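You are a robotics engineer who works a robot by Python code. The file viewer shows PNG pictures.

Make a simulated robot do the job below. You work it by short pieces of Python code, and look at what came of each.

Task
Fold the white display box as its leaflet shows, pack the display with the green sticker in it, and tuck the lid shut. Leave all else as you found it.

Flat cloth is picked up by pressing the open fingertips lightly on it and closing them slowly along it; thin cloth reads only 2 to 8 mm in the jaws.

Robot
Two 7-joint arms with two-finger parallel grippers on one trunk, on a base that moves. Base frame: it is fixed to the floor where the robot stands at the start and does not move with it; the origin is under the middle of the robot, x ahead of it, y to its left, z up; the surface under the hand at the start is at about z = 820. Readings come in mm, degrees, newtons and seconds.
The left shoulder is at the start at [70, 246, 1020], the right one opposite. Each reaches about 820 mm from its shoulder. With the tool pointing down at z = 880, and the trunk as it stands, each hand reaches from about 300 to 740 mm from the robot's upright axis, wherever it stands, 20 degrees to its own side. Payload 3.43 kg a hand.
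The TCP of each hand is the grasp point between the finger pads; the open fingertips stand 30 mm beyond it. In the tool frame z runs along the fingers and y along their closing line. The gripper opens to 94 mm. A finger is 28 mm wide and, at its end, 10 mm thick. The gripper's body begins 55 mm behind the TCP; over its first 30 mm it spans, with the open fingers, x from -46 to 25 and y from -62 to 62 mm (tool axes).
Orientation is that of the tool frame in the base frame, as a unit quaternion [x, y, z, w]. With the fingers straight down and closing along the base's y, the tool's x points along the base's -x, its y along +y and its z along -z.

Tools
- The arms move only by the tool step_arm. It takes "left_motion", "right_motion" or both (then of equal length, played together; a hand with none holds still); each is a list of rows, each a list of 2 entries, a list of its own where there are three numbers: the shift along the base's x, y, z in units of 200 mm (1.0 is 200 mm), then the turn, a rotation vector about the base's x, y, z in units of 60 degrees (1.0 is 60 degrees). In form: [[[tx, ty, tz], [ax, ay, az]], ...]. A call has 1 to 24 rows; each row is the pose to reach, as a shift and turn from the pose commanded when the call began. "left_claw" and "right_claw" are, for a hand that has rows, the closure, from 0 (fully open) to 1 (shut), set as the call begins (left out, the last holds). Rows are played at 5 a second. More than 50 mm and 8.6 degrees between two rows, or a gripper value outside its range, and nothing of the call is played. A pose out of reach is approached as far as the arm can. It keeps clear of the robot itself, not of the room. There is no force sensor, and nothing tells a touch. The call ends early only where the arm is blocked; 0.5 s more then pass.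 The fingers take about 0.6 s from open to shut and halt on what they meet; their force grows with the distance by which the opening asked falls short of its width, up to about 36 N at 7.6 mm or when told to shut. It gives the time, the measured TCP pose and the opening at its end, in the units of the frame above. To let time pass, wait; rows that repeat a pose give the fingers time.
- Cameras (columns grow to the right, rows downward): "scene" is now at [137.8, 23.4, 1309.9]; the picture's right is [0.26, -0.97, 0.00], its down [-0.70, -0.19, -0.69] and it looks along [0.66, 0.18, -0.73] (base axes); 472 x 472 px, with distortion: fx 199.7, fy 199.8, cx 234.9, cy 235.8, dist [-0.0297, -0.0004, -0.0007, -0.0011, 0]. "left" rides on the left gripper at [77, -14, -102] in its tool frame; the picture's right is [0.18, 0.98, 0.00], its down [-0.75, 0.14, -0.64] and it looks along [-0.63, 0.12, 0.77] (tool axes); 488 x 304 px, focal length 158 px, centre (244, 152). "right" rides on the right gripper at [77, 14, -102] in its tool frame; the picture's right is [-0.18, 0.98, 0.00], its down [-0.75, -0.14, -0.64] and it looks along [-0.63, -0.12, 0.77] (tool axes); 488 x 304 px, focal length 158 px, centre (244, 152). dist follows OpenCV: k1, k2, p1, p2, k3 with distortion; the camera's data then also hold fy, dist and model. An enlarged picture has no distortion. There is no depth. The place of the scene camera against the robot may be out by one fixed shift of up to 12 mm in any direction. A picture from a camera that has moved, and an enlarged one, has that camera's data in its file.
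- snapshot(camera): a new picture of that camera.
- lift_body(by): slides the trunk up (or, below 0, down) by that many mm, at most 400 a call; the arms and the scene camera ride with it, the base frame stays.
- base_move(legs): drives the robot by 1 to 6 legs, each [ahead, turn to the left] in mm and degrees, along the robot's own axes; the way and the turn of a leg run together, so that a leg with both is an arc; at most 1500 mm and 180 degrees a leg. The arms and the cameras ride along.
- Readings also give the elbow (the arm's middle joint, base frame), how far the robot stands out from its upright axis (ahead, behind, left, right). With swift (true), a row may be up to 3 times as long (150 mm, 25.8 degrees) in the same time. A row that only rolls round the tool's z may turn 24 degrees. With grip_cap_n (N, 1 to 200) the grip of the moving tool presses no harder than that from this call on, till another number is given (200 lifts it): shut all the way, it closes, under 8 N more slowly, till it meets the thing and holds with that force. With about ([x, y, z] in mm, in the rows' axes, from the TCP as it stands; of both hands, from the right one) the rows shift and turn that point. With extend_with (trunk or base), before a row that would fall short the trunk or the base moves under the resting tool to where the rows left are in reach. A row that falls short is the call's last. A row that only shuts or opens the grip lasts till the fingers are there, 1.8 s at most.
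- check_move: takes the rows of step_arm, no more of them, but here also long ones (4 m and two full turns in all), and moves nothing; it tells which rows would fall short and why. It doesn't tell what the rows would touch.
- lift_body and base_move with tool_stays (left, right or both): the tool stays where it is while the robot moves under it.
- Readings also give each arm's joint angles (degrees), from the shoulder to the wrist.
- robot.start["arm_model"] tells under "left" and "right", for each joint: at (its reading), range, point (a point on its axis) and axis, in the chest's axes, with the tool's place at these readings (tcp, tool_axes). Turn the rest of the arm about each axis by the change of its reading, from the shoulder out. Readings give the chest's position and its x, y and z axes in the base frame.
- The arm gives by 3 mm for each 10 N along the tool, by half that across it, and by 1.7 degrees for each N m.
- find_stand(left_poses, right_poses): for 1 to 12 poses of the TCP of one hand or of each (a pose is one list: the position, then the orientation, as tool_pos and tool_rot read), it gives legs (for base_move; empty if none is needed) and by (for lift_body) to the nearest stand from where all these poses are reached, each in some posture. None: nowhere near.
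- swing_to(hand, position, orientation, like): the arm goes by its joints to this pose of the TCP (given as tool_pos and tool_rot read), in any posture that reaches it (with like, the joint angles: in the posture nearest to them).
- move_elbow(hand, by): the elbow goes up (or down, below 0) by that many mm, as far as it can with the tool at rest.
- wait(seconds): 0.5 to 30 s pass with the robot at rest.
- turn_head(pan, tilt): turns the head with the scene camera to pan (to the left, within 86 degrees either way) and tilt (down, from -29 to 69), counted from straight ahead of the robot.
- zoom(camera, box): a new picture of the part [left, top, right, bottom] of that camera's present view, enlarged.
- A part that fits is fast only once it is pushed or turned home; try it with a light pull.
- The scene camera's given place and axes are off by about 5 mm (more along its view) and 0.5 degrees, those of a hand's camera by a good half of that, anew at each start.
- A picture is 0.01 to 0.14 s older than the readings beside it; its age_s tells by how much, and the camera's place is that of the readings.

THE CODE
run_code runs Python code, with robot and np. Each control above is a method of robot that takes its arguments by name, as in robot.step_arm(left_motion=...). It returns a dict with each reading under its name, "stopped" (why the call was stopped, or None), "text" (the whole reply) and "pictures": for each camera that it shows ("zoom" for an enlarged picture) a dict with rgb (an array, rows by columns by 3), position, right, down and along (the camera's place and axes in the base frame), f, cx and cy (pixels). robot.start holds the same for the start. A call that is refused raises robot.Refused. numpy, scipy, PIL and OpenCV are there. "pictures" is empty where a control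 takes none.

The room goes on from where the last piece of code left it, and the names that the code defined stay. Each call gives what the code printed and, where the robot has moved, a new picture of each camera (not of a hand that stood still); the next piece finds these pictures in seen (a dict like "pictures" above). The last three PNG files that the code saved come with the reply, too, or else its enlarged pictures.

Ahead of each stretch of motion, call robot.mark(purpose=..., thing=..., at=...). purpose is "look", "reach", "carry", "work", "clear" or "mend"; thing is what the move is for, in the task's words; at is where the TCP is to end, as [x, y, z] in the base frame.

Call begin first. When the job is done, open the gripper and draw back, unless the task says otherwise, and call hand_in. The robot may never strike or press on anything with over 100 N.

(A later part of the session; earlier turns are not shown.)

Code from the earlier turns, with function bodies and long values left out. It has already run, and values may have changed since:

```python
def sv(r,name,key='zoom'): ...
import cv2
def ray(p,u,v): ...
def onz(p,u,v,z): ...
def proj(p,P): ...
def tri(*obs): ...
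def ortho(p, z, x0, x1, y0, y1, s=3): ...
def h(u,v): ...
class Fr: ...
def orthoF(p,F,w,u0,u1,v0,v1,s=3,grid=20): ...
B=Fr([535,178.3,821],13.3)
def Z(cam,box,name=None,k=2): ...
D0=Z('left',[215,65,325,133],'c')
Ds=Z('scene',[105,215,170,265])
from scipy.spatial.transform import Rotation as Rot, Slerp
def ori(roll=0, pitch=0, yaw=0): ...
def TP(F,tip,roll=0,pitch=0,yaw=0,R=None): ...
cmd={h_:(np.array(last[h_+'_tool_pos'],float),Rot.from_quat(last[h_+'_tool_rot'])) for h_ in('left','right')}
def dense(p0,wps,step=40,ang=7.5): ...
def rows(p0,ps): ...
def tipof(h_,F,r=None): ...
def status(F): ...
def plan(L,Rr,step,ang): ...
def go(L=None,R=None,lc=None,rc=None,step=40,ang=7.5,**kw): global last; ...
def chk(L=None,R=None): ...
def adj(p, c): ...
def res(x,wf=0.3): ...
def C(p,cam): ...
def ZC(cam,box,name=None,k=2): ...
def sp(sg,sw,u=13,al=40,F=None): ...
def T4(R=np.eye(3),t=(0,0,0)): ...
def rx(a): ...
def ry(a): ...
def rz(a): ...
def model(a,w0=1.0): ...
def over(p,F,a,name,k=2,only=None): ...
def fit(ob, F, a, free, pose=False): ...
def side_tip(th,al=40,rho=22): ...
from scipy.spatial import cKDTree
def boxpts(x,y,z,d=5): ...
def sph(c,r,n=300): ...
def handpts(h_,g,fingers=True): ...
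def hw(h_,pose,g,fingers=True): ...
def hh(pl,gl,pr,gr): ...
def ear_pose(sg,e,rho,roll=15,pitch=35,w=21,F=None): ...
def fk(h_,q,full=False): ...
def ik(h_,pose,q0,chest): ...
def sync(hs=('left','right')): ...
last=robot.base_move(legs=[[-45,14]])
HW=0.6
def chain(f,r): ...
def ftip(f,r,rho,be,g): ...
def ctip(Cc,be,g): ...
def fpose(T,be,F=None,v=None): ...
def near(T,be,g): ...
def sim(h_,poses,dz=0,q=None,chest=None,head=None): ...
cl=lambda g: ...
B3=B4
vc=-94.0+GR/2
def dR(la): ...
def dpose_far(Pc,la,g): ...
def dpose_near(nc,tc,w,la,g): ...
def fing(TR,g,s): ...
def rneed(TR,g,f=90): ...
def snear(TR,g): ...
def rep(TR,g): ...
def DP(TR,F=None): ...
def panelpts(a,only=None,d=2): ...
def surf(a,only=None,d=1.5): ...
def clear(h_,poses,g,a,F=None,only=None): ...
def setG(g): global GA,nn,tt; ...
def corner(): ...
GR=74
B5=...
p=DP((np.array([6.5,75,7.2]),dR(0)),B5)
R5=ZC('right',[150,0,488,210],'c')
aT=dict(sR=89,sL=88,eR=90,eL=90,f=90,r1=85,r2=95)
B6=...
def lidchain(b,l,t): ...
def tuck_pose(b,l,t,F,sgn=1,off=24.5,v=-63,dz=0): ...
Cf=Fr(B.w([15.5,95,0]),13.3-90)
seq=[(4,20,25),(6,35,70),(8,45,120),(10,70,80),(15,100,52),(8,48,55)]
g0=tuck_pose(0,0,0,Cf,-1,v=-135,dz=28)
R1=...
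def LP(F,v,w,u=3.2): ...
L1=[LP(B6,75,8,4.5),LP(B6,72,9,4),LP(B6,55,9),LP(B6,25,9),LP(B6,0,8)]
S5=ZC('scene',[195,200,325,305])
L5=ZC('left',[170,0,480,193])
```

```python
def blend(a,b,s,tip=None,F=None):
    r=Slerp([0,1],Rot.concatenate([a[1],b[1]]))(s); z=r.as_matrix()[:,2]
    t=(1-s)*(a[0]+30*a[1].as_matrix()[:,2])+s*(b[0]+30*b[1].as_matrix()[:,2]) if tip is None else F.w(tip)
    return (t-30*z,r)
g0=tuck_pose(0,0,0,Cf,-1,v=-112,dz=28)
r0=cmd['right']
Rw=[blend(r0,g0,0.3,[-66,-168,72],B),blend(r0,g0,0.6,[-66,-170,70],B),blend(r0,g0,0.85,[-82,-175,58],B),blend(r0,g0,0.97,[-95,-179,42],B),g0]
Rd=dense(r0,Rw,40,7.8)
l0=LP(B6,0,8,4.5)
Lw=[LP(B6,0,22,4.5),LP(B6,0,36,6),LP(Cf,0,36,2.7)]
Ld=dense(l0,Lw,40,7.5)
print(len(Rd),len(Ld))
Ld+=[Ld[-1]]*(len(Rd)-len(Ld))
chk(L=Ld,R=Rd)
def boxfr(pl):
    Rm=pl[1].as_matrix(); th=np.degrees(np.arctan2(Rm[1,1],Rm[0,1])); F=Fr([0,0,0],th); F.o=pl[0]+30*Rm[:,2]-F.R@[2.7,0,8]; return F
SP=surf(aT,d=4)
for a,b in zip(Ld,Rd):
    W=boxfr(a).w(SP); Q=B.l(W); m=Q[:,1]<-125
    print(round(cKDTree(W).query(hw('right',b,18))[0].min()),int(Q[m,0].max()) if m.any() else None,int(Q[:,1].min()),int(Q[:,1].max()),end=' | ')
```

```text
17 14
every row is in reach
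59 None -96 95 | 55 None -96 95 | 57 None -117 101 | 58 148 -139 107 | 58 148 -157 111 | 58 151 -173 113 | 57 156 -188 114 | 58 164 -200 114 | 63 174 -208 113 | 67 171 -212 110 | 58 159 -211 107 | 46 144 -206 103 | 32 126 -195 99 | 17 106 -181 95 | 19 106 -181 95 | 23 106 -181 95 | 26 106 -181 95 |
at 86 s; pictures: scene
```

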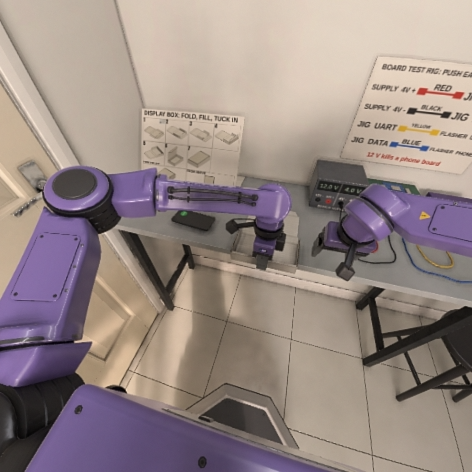

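```python
robot.mark(purpose='reach',thing='front wall of the box',at=l0[0].tolist())
go(L=[l0,l0],lc=1)
print(last['left_gripper_width'])
robot.mark(purpose='carry',thing='white display box',at=Ld[-1][0].tolist())
go(L=Ld,R=Rd,rc=cl(20),step=49,ang=8.5)
status(Cf)
Cu=Fr(Cf.o+[0,0,28],Cf.th)
S5=ZC('scene',[200,175,360,300]);over(S5,Cu,aT,'c')
L5=ZC('left',[0,0,488,304]);over(L5,Cu,aT,'a')
R5=ZC('right',[120,20,380,182]);over(R5,Cu,aT,'b')
```

```text
5.7
left tip [ 2.8 -1.  36.1] err [ 0.2 -0.9  0.1] [-0.2  0.3  0. ] w 5.4 q [95.2, 20.9, 91.5, 60.9, -47.9, -117.6, -100.9]
right tip [ 275.5 -113.6   28.7] err [ 0.5 -1.6  0.2] [-0.2  0.1 -0. ] w 19.8 q [91.4, 45.2, 52.5, 135.5, -64.0, 118.4, -14.4]
t 90.4 chest [-43.9, -6.6, 1018.6] stopped None
at 90 s; pictures: scene, right, left, c.png, a.png, b.png
```

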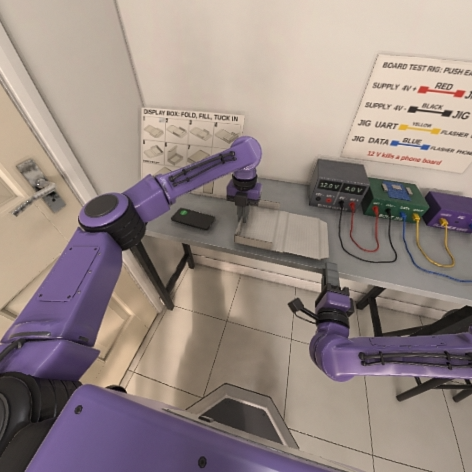

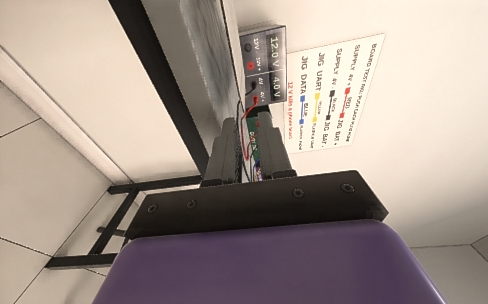

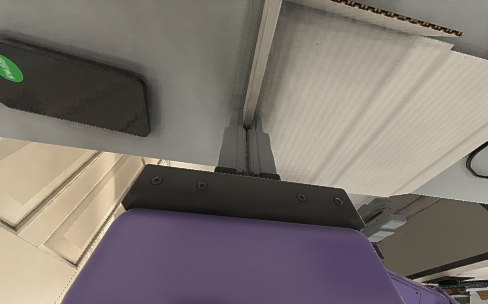

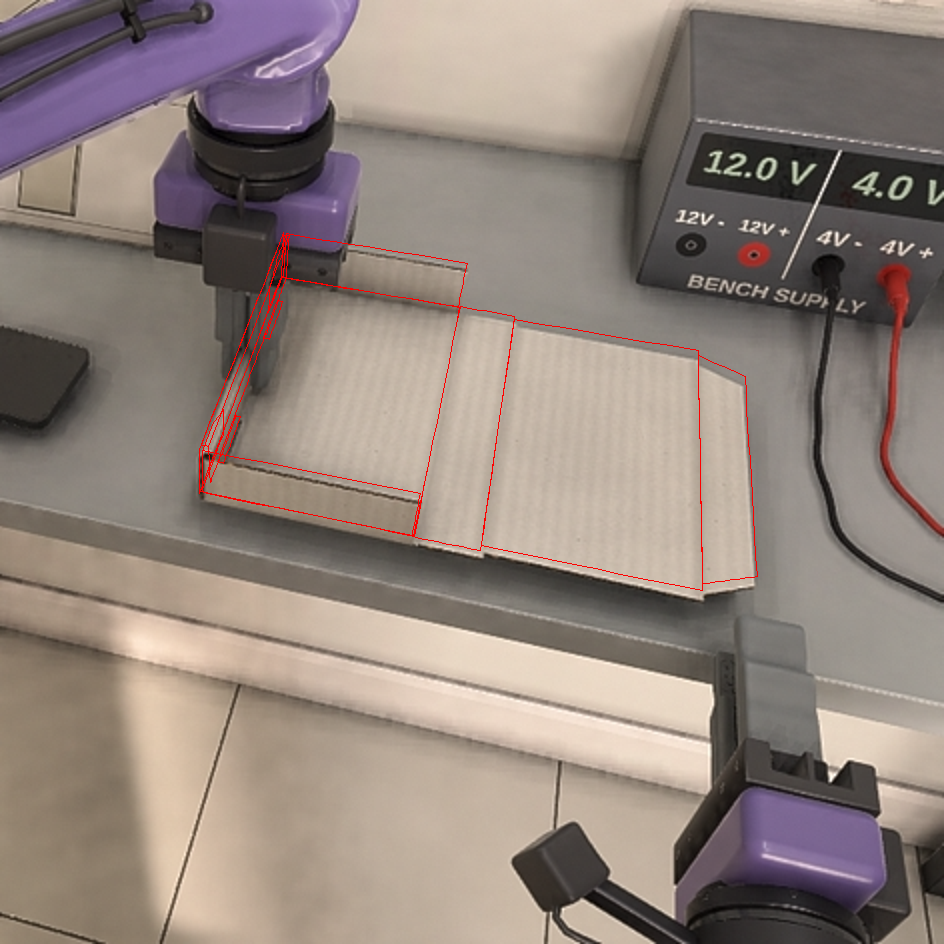

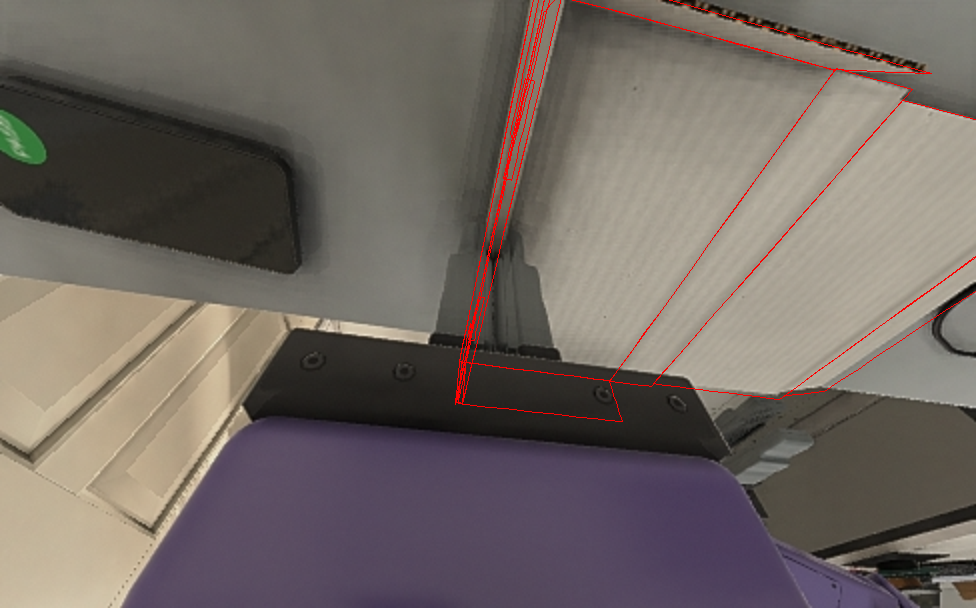

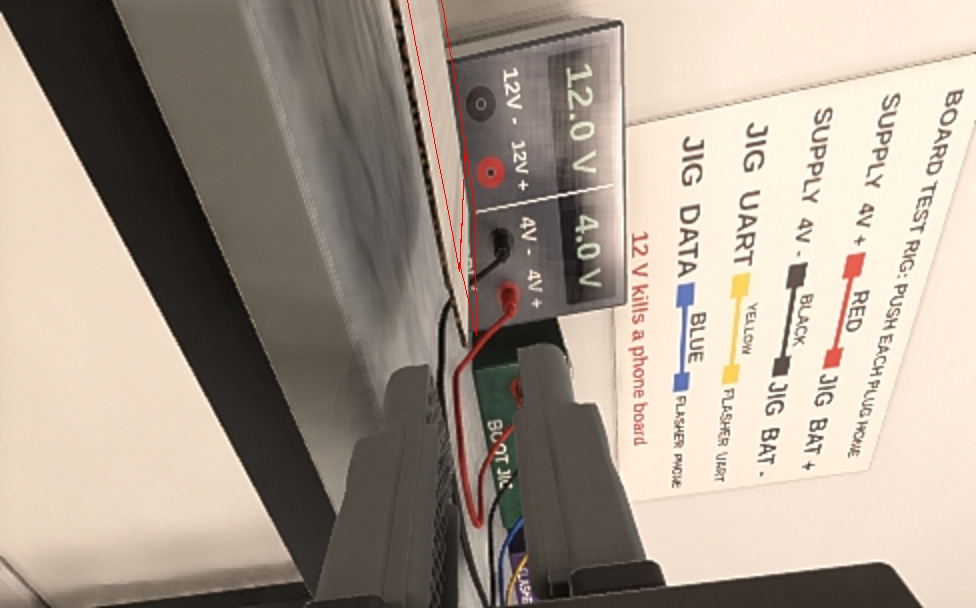

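```python
a8,Cu2=fit([(S5,'sideL',2,(466,268)),(S5,'back',2,(514,320)),(S5,'lid',2,(699,359)),(S5,'tuck',2,(744,386)),(S5,'tuck',1,(754,588)),(S5,'lid',1,(703,599)),(S5,'sideR',2,(419,499)),(S5,'back',1,(483,555)),(S5,'front',0,(203,498)),
 (R5,'tuck',1,(466,345)),(L5,'sideL',2,(924,70)),(L5,'back',2,(909,91)),(L5,'sideL',3,(836,70))],Cu,aT,['b','l'],pose=True)
print(model(a8)['tuck'].round(1))
status(Cu2)
Z('scene',[228,238,248,262],'a')
D1=ZC('left',[0,25,170,145],'b')
orthoF(D1,B,13,-50,110,170,370,4,grid=10).save('c.png')
```

```text
{'b': -2.5, 'l': 0.7, 'du': 0.9, 'dv': -0.9, 'dth': 0.1} res mm [1.3, -2.5, 0.9, -0.8, -1.5, -0.9, -0.7, -1.0, 0.6, -1.8, -0.6, -0.5, 1.7, -1.8, -0.7, -0.6, -0.9, -1.5, -2.3, -1.0, 3.5, 3.8, -0.6, 0.1, -2.1, 1.5]
[[250.4 -86.   -3.9]
 [275.9 -74.5  -4.7]
 [275.9  74.5  -4.7]
 [250.4  86.   -3.9]]
left tip [ 1.9 -0.1  8.1] err [ 0.2 -0.9  0.1] [-0.2  0.3  0. ] w 5.4 q [95.2, 20.9, 91.5, 60.9, -47.9, -117.6, -100.9]
right tip [ 274.4 -113.2    0.7] err [ 0.5 -1.6  0.2] [-0.2  0.1 -0. ] w 19.8 q [91.4, 45.2, 52.5, 135.5, -64.0, 118.4, -14.4]
t 90.4 chest [-43.9, -6.6, 1018.6] stopped None
at 90 s; pictures: a.png, b.png, c.png
```

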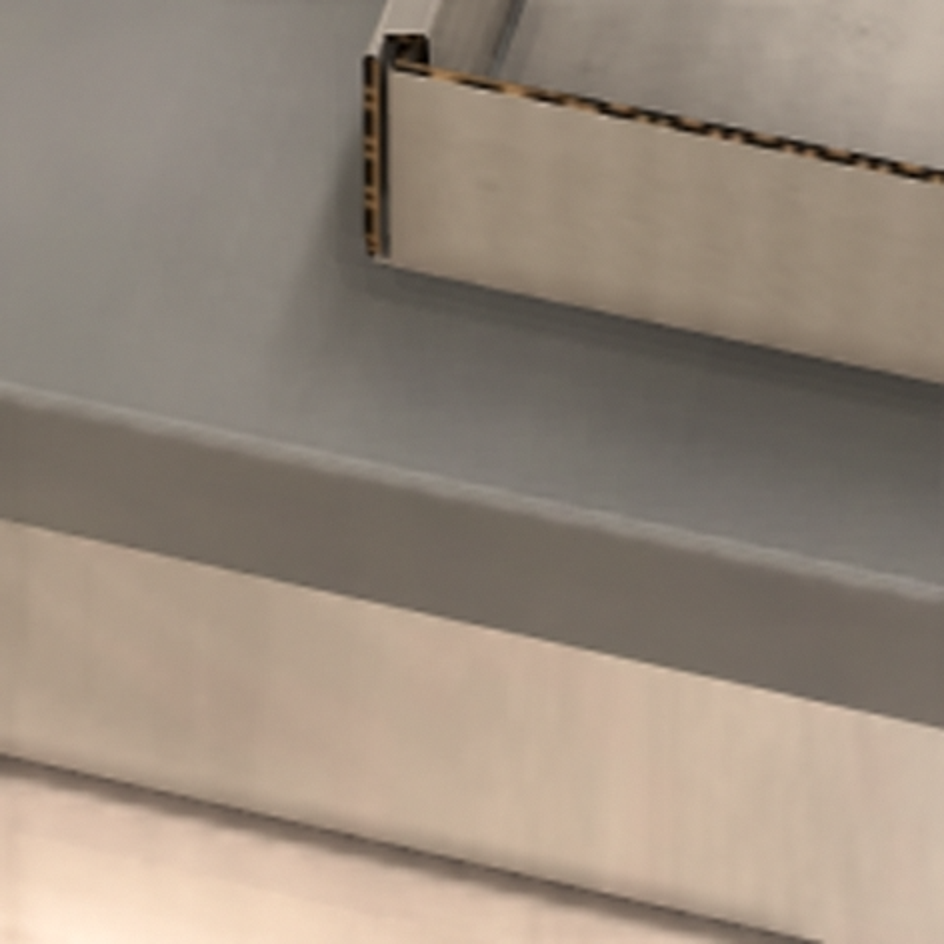

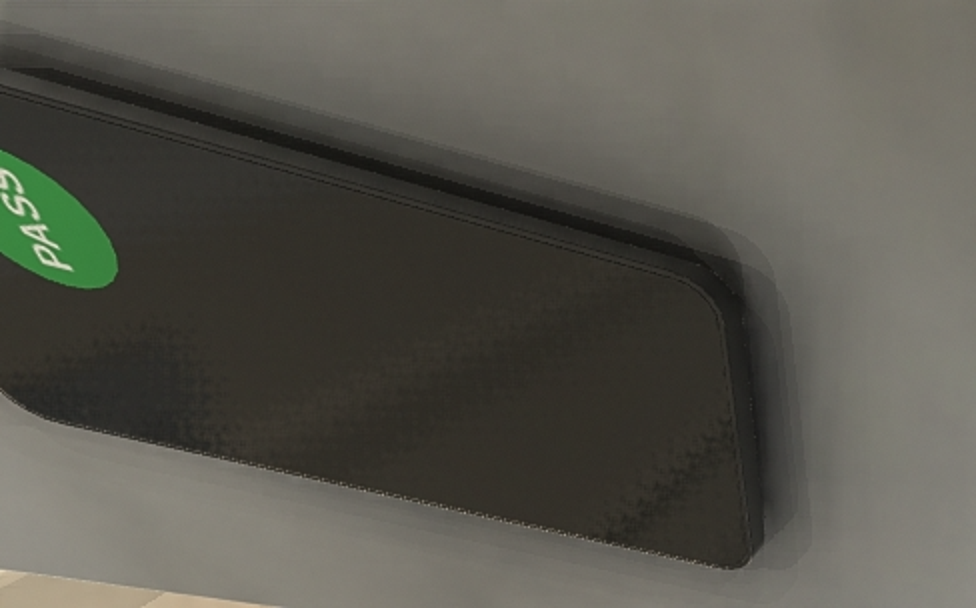

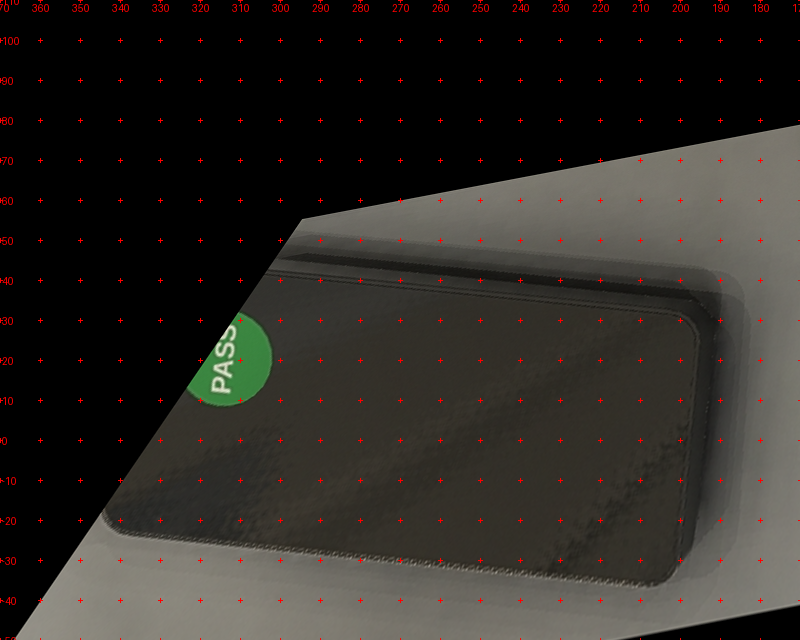

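```python
Cf=Fr(Cu2.o-[0,0,28],Cu2.th)
gp=[tuck_pose(0,0,0,Cf,-1,v=-90,dz=23.8),tuck_pose(0,0,0,Cf,-1,v=-61.5,dz=23.6)]
robot.mark(purpose='reach',thing='tuck flap of the lid',at=gp[-1][0].tolist())
go(R=gp,rc=cl(15),step=20)
R5=ZC('right',[170,60,330,160],'b')
go(R=[gp[-1]],rc=1)
status(Cf)
S5=ZC('scene',[290,230,350,290]);over(S5,Cu2,a8,'c')
R5=ZC('right',[170,60,330,160]);over(R5,Cu2,a8,'a')
```

```text
left tip [ 2.  -0.3 36. ] err [ 0.3 -1.   0. ] [-0.3  0.3 -0.1] w 5.4 q [95.1, 20.9, 91.5, 61.0, -47.9, -117.5, -101.0]
right tip [275.6 -62.   24.4] err [ 0.5 -0.5  0.3] [-0.1  0.  -0.1] w 0.8 q [92.5, 43.8, 54.4, 126.7, -55.1, 106.9, -6.2]
t 92.3 chest [-43.9, -6.5, 1018.6] stopped None
at 92 s; pictures: scene, right, b.png, c.png, a.png
```

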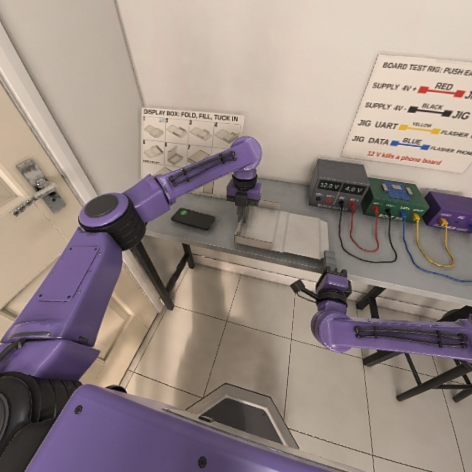

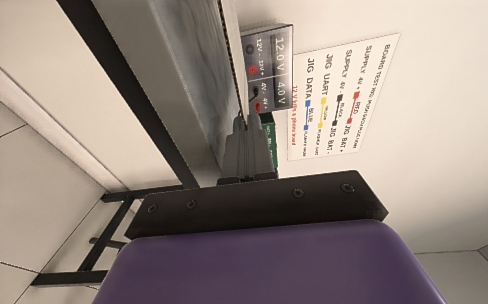

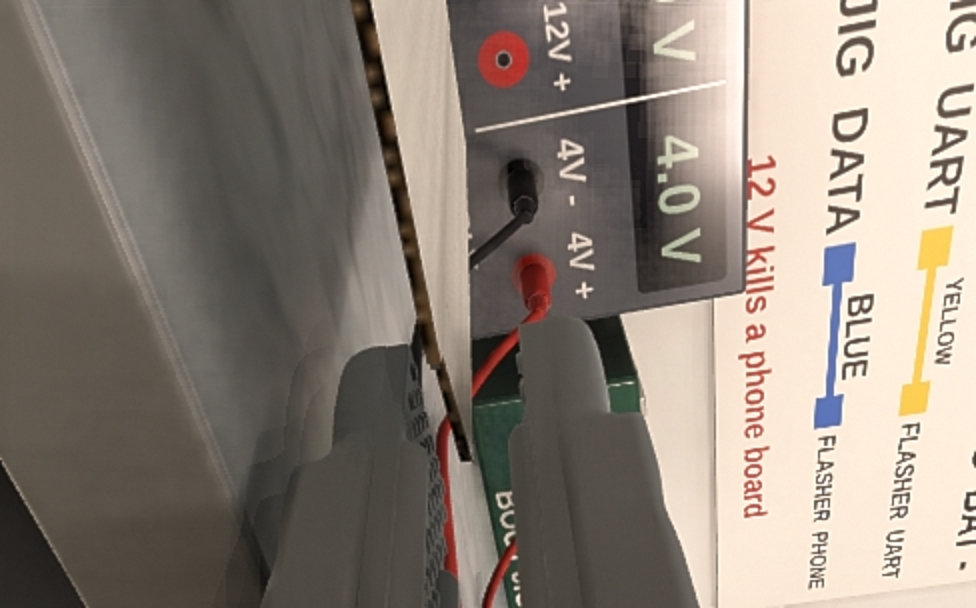

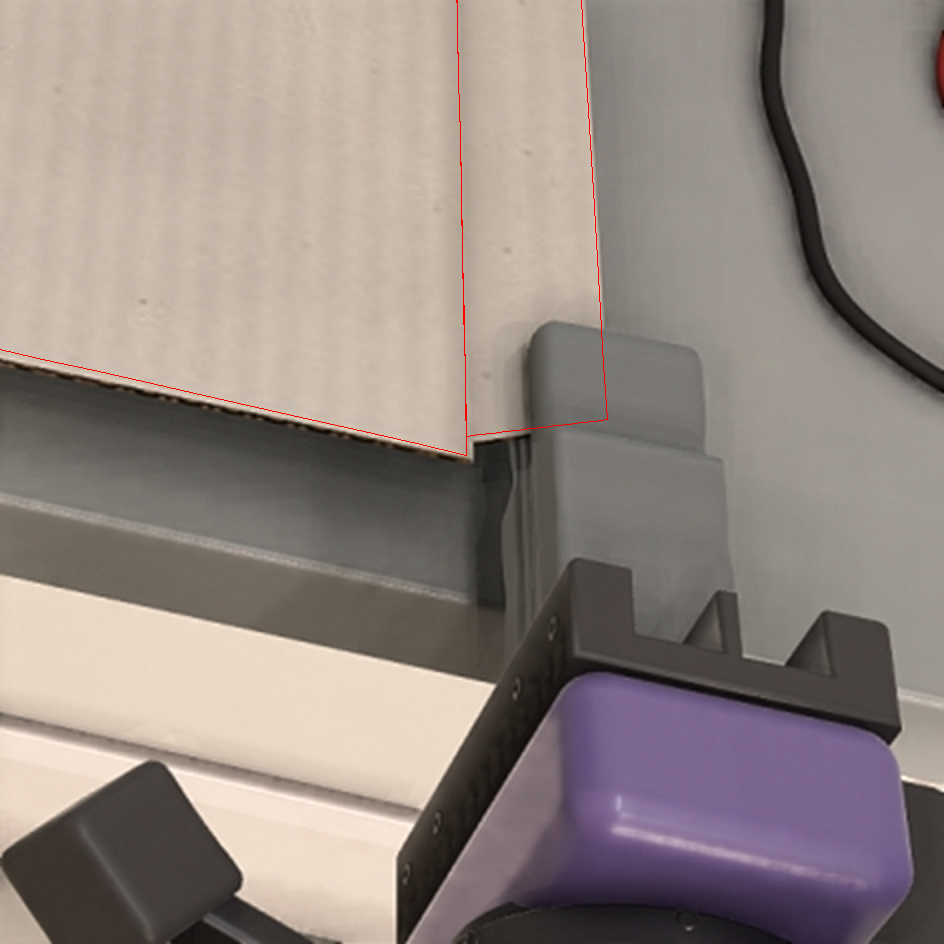

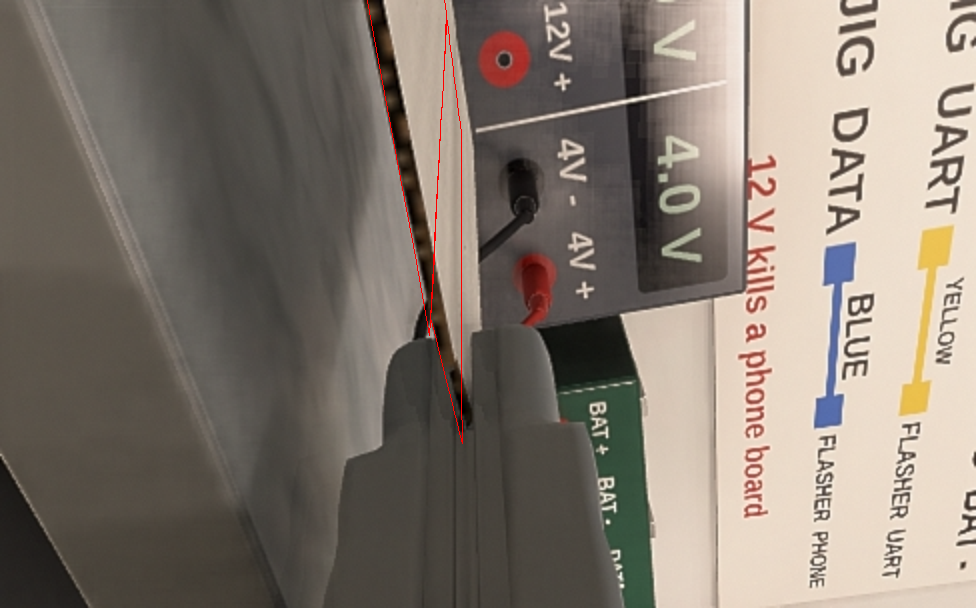

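```python
def interp(keys,ang=7.8,n_min=1):
    out=[]
    for a,b in zip(keys[:-1],keys[1:]):
        a,b=np.array(a,float),np.array(b,float)
        n=max(n_min,int(np.ceil(max(abs(sum(b[:3])-sum(a[:3]))/ang,abs(b[1]-a[1])/12,abs(b[2]-a[2])/14))))
        out+=[a+(b-a)*i/n for i in range(1,n+1)]
    return out
keys=[(-2.5,0.7,1.8,28),(0,6,1.8,22),(1,13,5,13),(3,20,12,3),(4,24,18,-0.4),(6,35,65,-0.4),(8,45,116,-0.4)]
ks=interp(keys)
Rd=[tuck_pose(*k[:3],Cf,-1,v=-61.5,dz=max(k[3],0)) for k in ks]
lz=cmd['left']
Ld=[(lz[0]+[0,0,k[3]-28],lz[1]) for k in ks]
print(len(Rd)); chk(L=Ld[:24],R=Rd[:24])
robot.mark(purpose='work',thing='tuck flap of the lid',at=Rd[-1][0].tolist())
go(L=Ld,R=Rd,ang=8.5)
status(Cf)
a9=dict(aT,b=8,l=45,t=116)
S5=ZC('scene',[200,175,360,300]);over(S5,Cf,a9,'c')
L5=ZC('left',[244,0,488,200]);over(L5,Cf,a9,'a')
R5=ZC('right',[100,40,400,230]);over(R5,Cf,a9,'b')
```

```text
25
every row is in reach
left tip [1.  0.8 7.9] err [-0.7 -0.1  0.3] [-0.1  0.1 -0.2] w 5.4 q [92.0, 21.4, 91.8, 61.8, -51.8, -114.3, -102.6]
right tip [183.4 -62.   94. ] err [-0.9 -0.5 -0.5] [-0.1  0.  -0.7] w 0.8 q [133.6, -2.1, 36.8, 123.4, -6.9, 106.2, -141.4]
t 98.4 chest [-45.2, -5.7, 1020.1] stopped None
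at 98 s; pictures: scene, right, left, c.png, a.png, b.png
```

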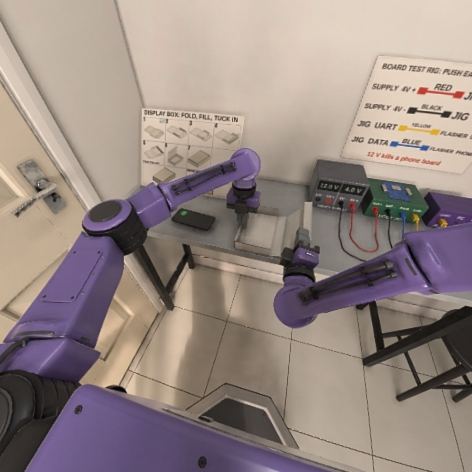

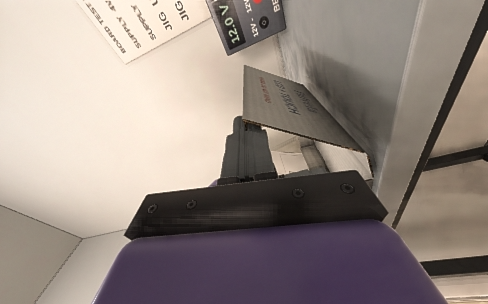

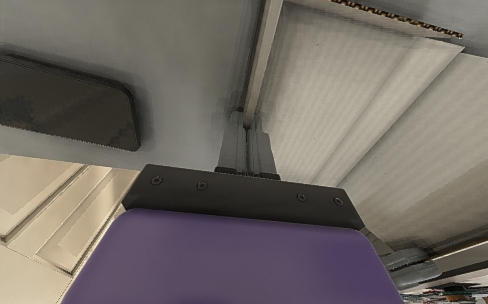

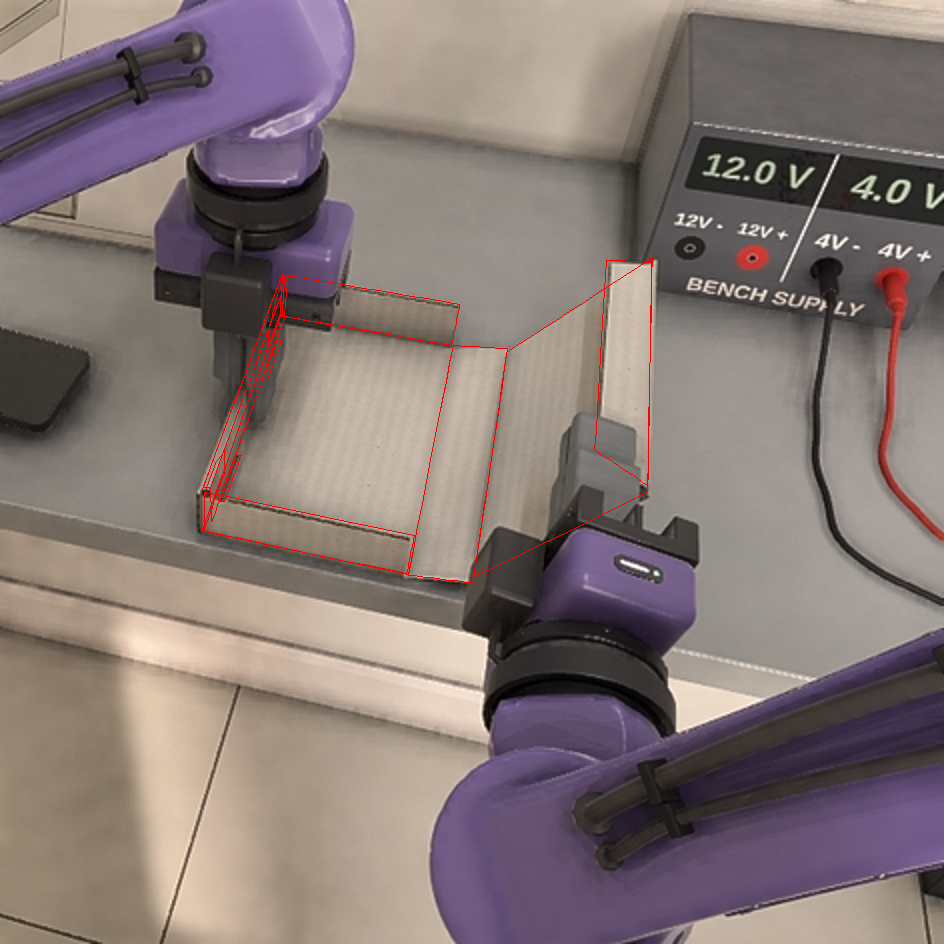

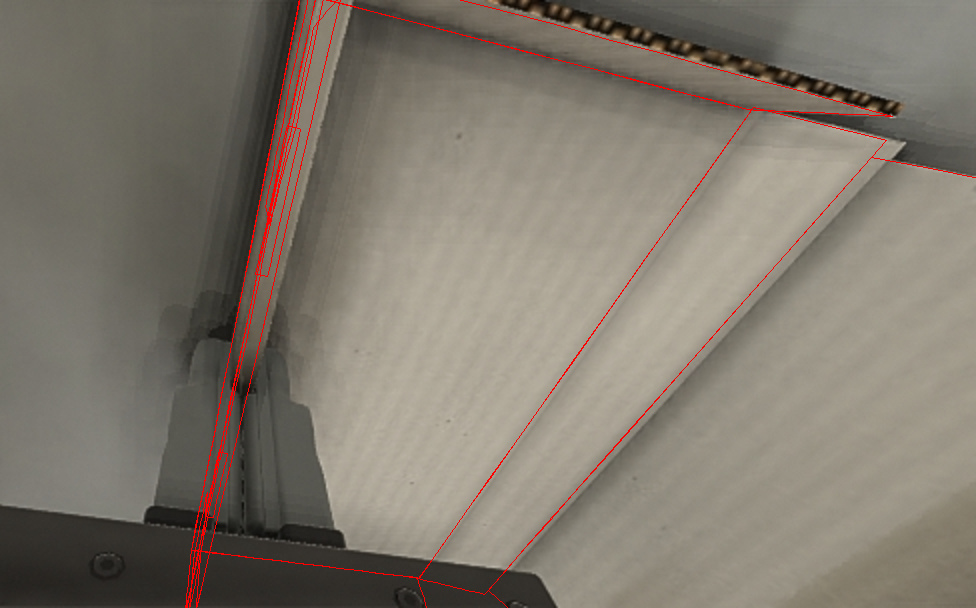

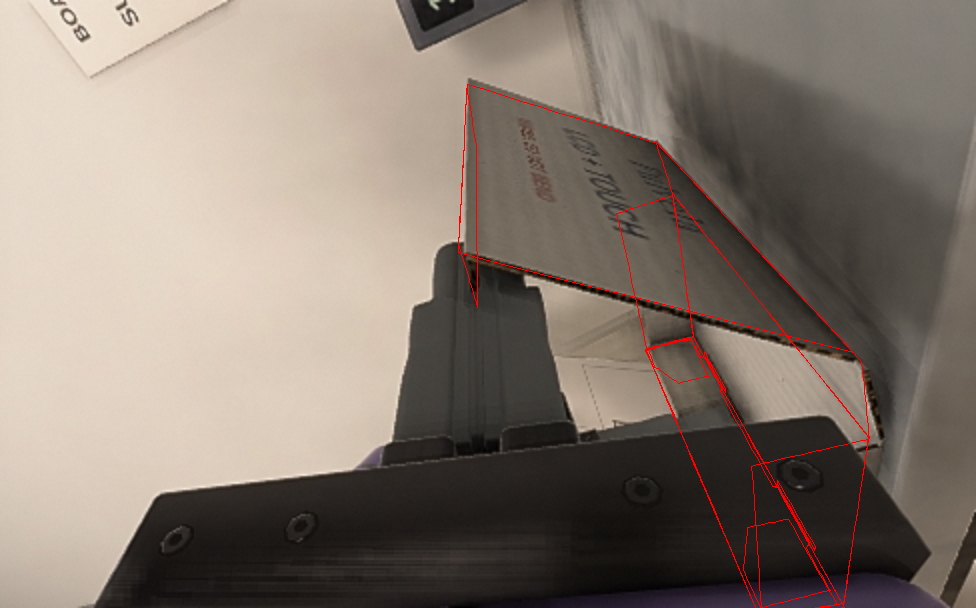

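```python
ks=interp([(8,45,116,0),(10,72,82,0),(15,100,54,0),(9,48,54,0)])
Rd=[tuck_pose(*k[:3],Cf,-1,v=-61.5) for k in ks]
print(len(Rd),min(hh(cmd['left'],6,p,1) for p in Rd)); chk(R=Rd)
robot.mark(purpose='work',thing='lid of the box',at=Rd[-1][0].tolist())
go(R=Rd,ang=8.5)
status(Cf)
go(R=[Rd[-1]],rc=cl(26))
a9=dict(aT,b=9,l=48,t=54)
S5=ZC('scene',[200,175,360,300]);over(S5,Cf,a9,'c')
R5=ZC('right',[100,0,400,190]);over(R5,Cf,a9,'b')
```

```text
14 36.0
every row is in reach
left tip [1.6 0.6 7.9] err [-0.2 -0.1  0.3] [-0.5 -0.1 -0.2] w 5.4 q [91.8, 21.4, 91.9, 61.7, -51.8, -114.1, -102.9]
right tip [191.9 -62.4 119.8] err [-1.2 -0.9  1.9] [0.8 0.1 0. ] w 0.8 q [124.1, 15.7, 46.3, 126.0, -22.6, 112.7, -104.1]
t 101.8 chest [-44.1, -5.8, 1022.0] stopped None
at 103 s; pictures: scene, right, c.png, b.png
```

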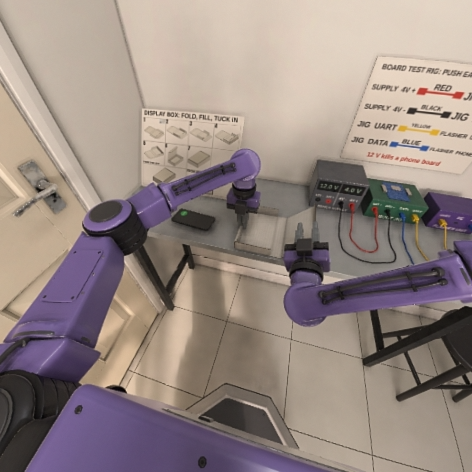

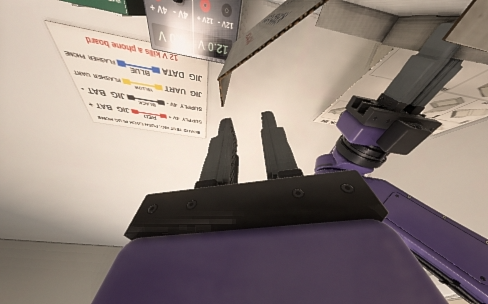

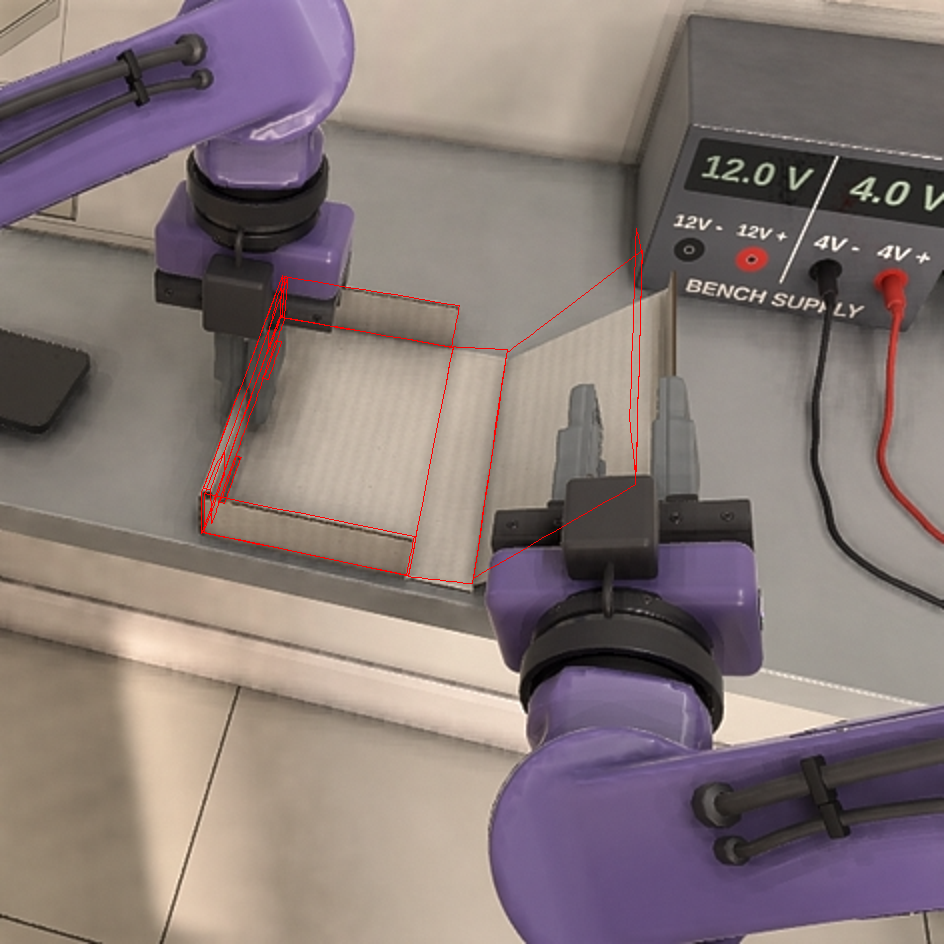

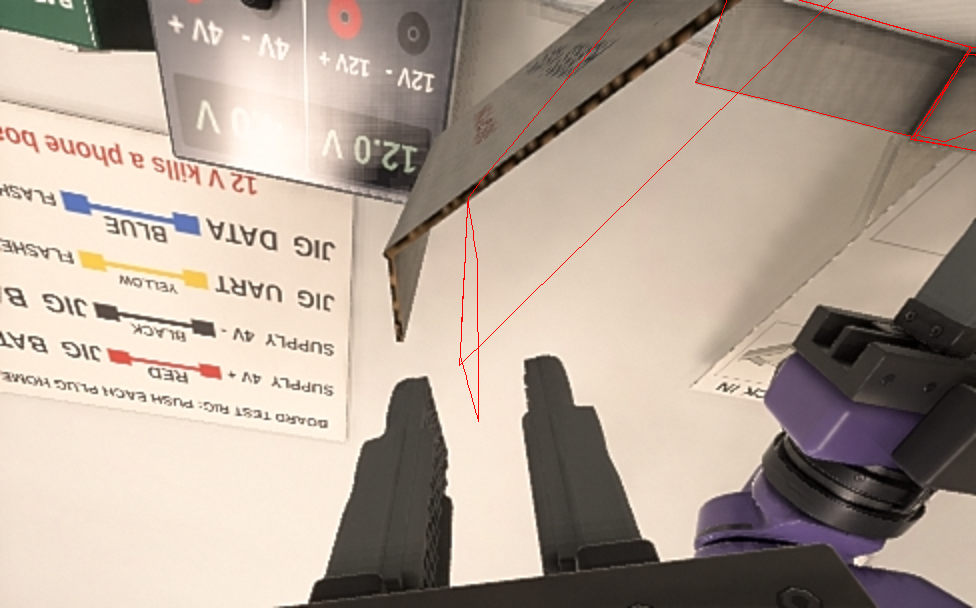

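```python
a10,C2=fit([(R5,'lid',1,(387,256)),(R5,'tuck',1,(400,340)),(S5,'tuck',2,(673,273)),(S5,'back',1,(472,590)),(R5,'sideL',2,(697,82)),(S5,'sideR',2,(413,542)),(S5,'sideL',2,(458,308)),(S5,'front',0,(202,534))],Cf,a9,['b','l','t'],pose=True)
def sticker(p):
    r=p['rgb'].astype(int);m=((r[...,1]-r[...,0]>35)&(r[...,1]-r[...,2]>25)).astype(np.uint8)
    cs,_=cv2.findContours(m,cv2.RETR_EXTERNAL,cv2.CHAIN_APPROX_NONE);e=cv2.fitEllipse(max(cs,key=cv2.contourArea));return e[0]
D0c=C(D0,'left');Dsc=C(Ds,'scene');Dn=ZC('scene',[165,197,220,240],'a')
print([sticker(p) for p in(D0c,Dsc,Dn)])
X,e=tri(*[(p,*sticker(p)) for p in (D0c,Dsc,Dn)]);print(B.l(X).round(1),e)
for w in (8,11,14):
    print(w,[B.l(onz(p,*sticker(p),821+w))[:2].round(1) for p in (D0c,Dsc,Dn)],B.l(onz(D1,*h(116,266),821+w))[:2].round(1))
orthoF(Dn,B,11,-50,70,170,370,4,grid=10).save('b.png');orthoF(D1,B,11,-50,70,170,370,4,grid=10).save('c.png')
```

```text
{'b': -0.9, 'l': 44.5, 't': 56.1, 'du': -0.3, 'dv': -1.4, 'dth': -0.3} res mm [-1.4, -1.2, -0.0, 0.8, 0.0, -2.1, -1.2, 1.8, -0.2, 0.4, -0.4, -1.4, 1.0, -0.1, -1.2, 0.7]
[(318.6125183105469, 198.22122192382812), (157.14830017089844, 194.2262420654297), (162.5462646484375, 191.62779235839844)]
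[ 22.3 313.9  10.6] [0.1, 0.5, 0.4]
8 [array([ 23.5, 314.7]), array([ 25.5, 316.2]), array([ 24.4, 315.5])] [ 11.7 310.4]
11 [array([ 22. , 313.8]), array([ 22.6, 313.9]), array([ 21.4, 313.4])] [ 13.2 306.6]
14 [array([ 20.6, 313. ]), array([ 19.8, 311.5]), array([ 18.3, 311.3])] [ 14.8 302.8]
at 103 s; pictures: a.png, b.png, c.png
```

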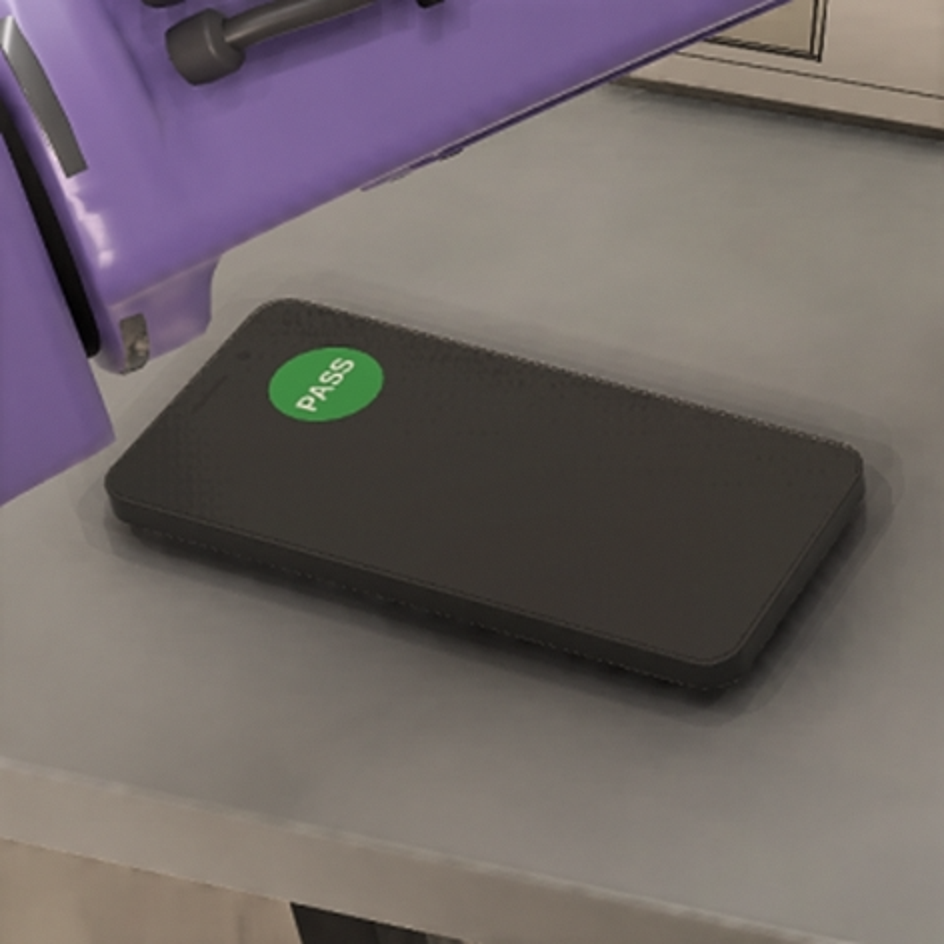

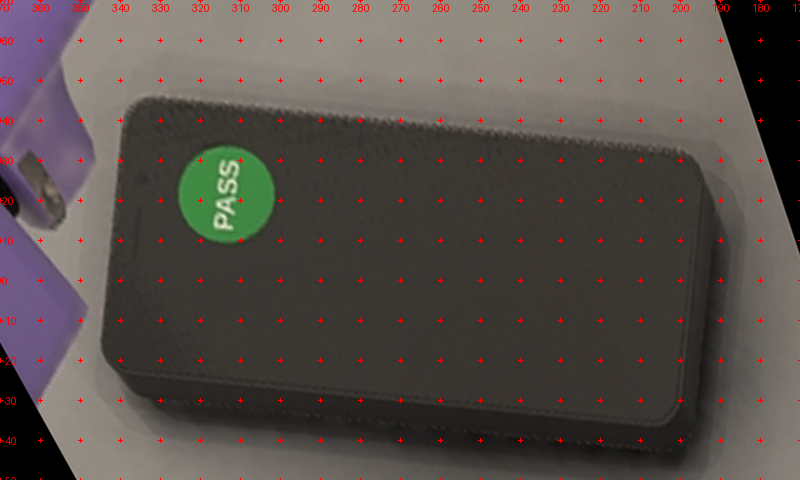

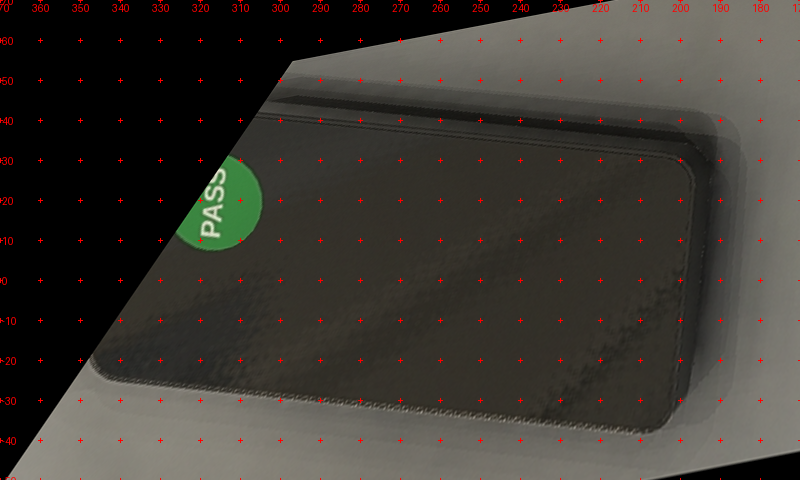

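```python
Cf=Fr(Cf.w([-0.3,-0.8,0]),Cf.th-0.15)
Df=Fr(B.w([4.7,270,0]),13.3-5.7)
GP=56
def rp(c1,phi,v=-66,p=0,F=None,g=None):
    g=GP if g is None else g
    f=np.radians(phi); y2=np.array([np.cos(f),0,np.sin(f)]); x=np.array([np.sin(f),0,-np.cos(f)]); z=np.array([0,1.,0])
    Rl=rx(-p)@np.stack([x,np.cross(z,x),z],1)
    return TP(F or Cf,np.array([c1[0],v,c1[1]])+(g/2+5)*y2,R=Rl)
aO=dict(aT,b=0,l=44,t=56)
Rw=[rp((163,112),21,-100),rp((185,90),14,-112),rp((205,50),4,-112),rp((208,32),0,-100),rp((208,31),0,-66)]
Rd=dense(cmd['right'],Rw,22,7.5)
print(clear('right',Rd,GP,aO,Cf))
Lw=[LP(Cf,0,48,2),TP(Df,[5,-90,55],0,0,-135),TP(Df,[0,-10,42],0,0,-94),TP(Df,[0,0,26],0,0,-90)]
Ld=dense(cmd['left'],Lw,40,7.8)
print(clear('left',Ld,86,aO,Cf),len(Ld),len(Rd))
chk(L=Ld,R=Rd)
robot.mark(purpose='reach',thing='display with the green sticker',at=TP(Df,[0,0,2],0,0,-90)[0].tolist())
go(L=[cmd['left']]+Ld,R=Rd,lc=cl(86),rc=cl(GP),step=49,ang=8.5)
status(Df)
D2=ZC('left',[120,0,380,200],'a');orthoF(D2,Df,11,-60,60,-90,100,4,grid=10).save('b.png')
S5=ZC('scene',[200,175,360,300]);over(S5,Cf,aO,'c')
```

```text
[21.0, 34.0, 37.0, 30.0, 23.0, 22.0, 22.0, 16.0, 12.0, 8.0, 5.0]
[27.0, 43.0, 29.0, 18.0, 18.0, 19.0, 28.0, 42.0, 55.0, 71.0, 88.0, 106.0, 124.0, 143.0, 152.0] 15 11
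every row is in reach
left tip [-1.5  0.5 26.5] err [-1.5  0.5  0.5] [0.  0.  0.1] w 86.3 q [102.8, 42.8, 77.4, 68.6, -44.6, -109.4, -36.1]
right tip [ -13.8 -420.6   31.4] err [ 1.6 -0.5  0.4] [-0.2 -0.1  0. ] w 56.0 q [113.2, 19.2, 36.9, 125.4, -39.8, 118.4, -81.0]
t 106.4 chest [-43.3, -5.3, 1018.4] stopped None
at 106 s; pictures: scene, right, left, a.png, b.png, c.png
```

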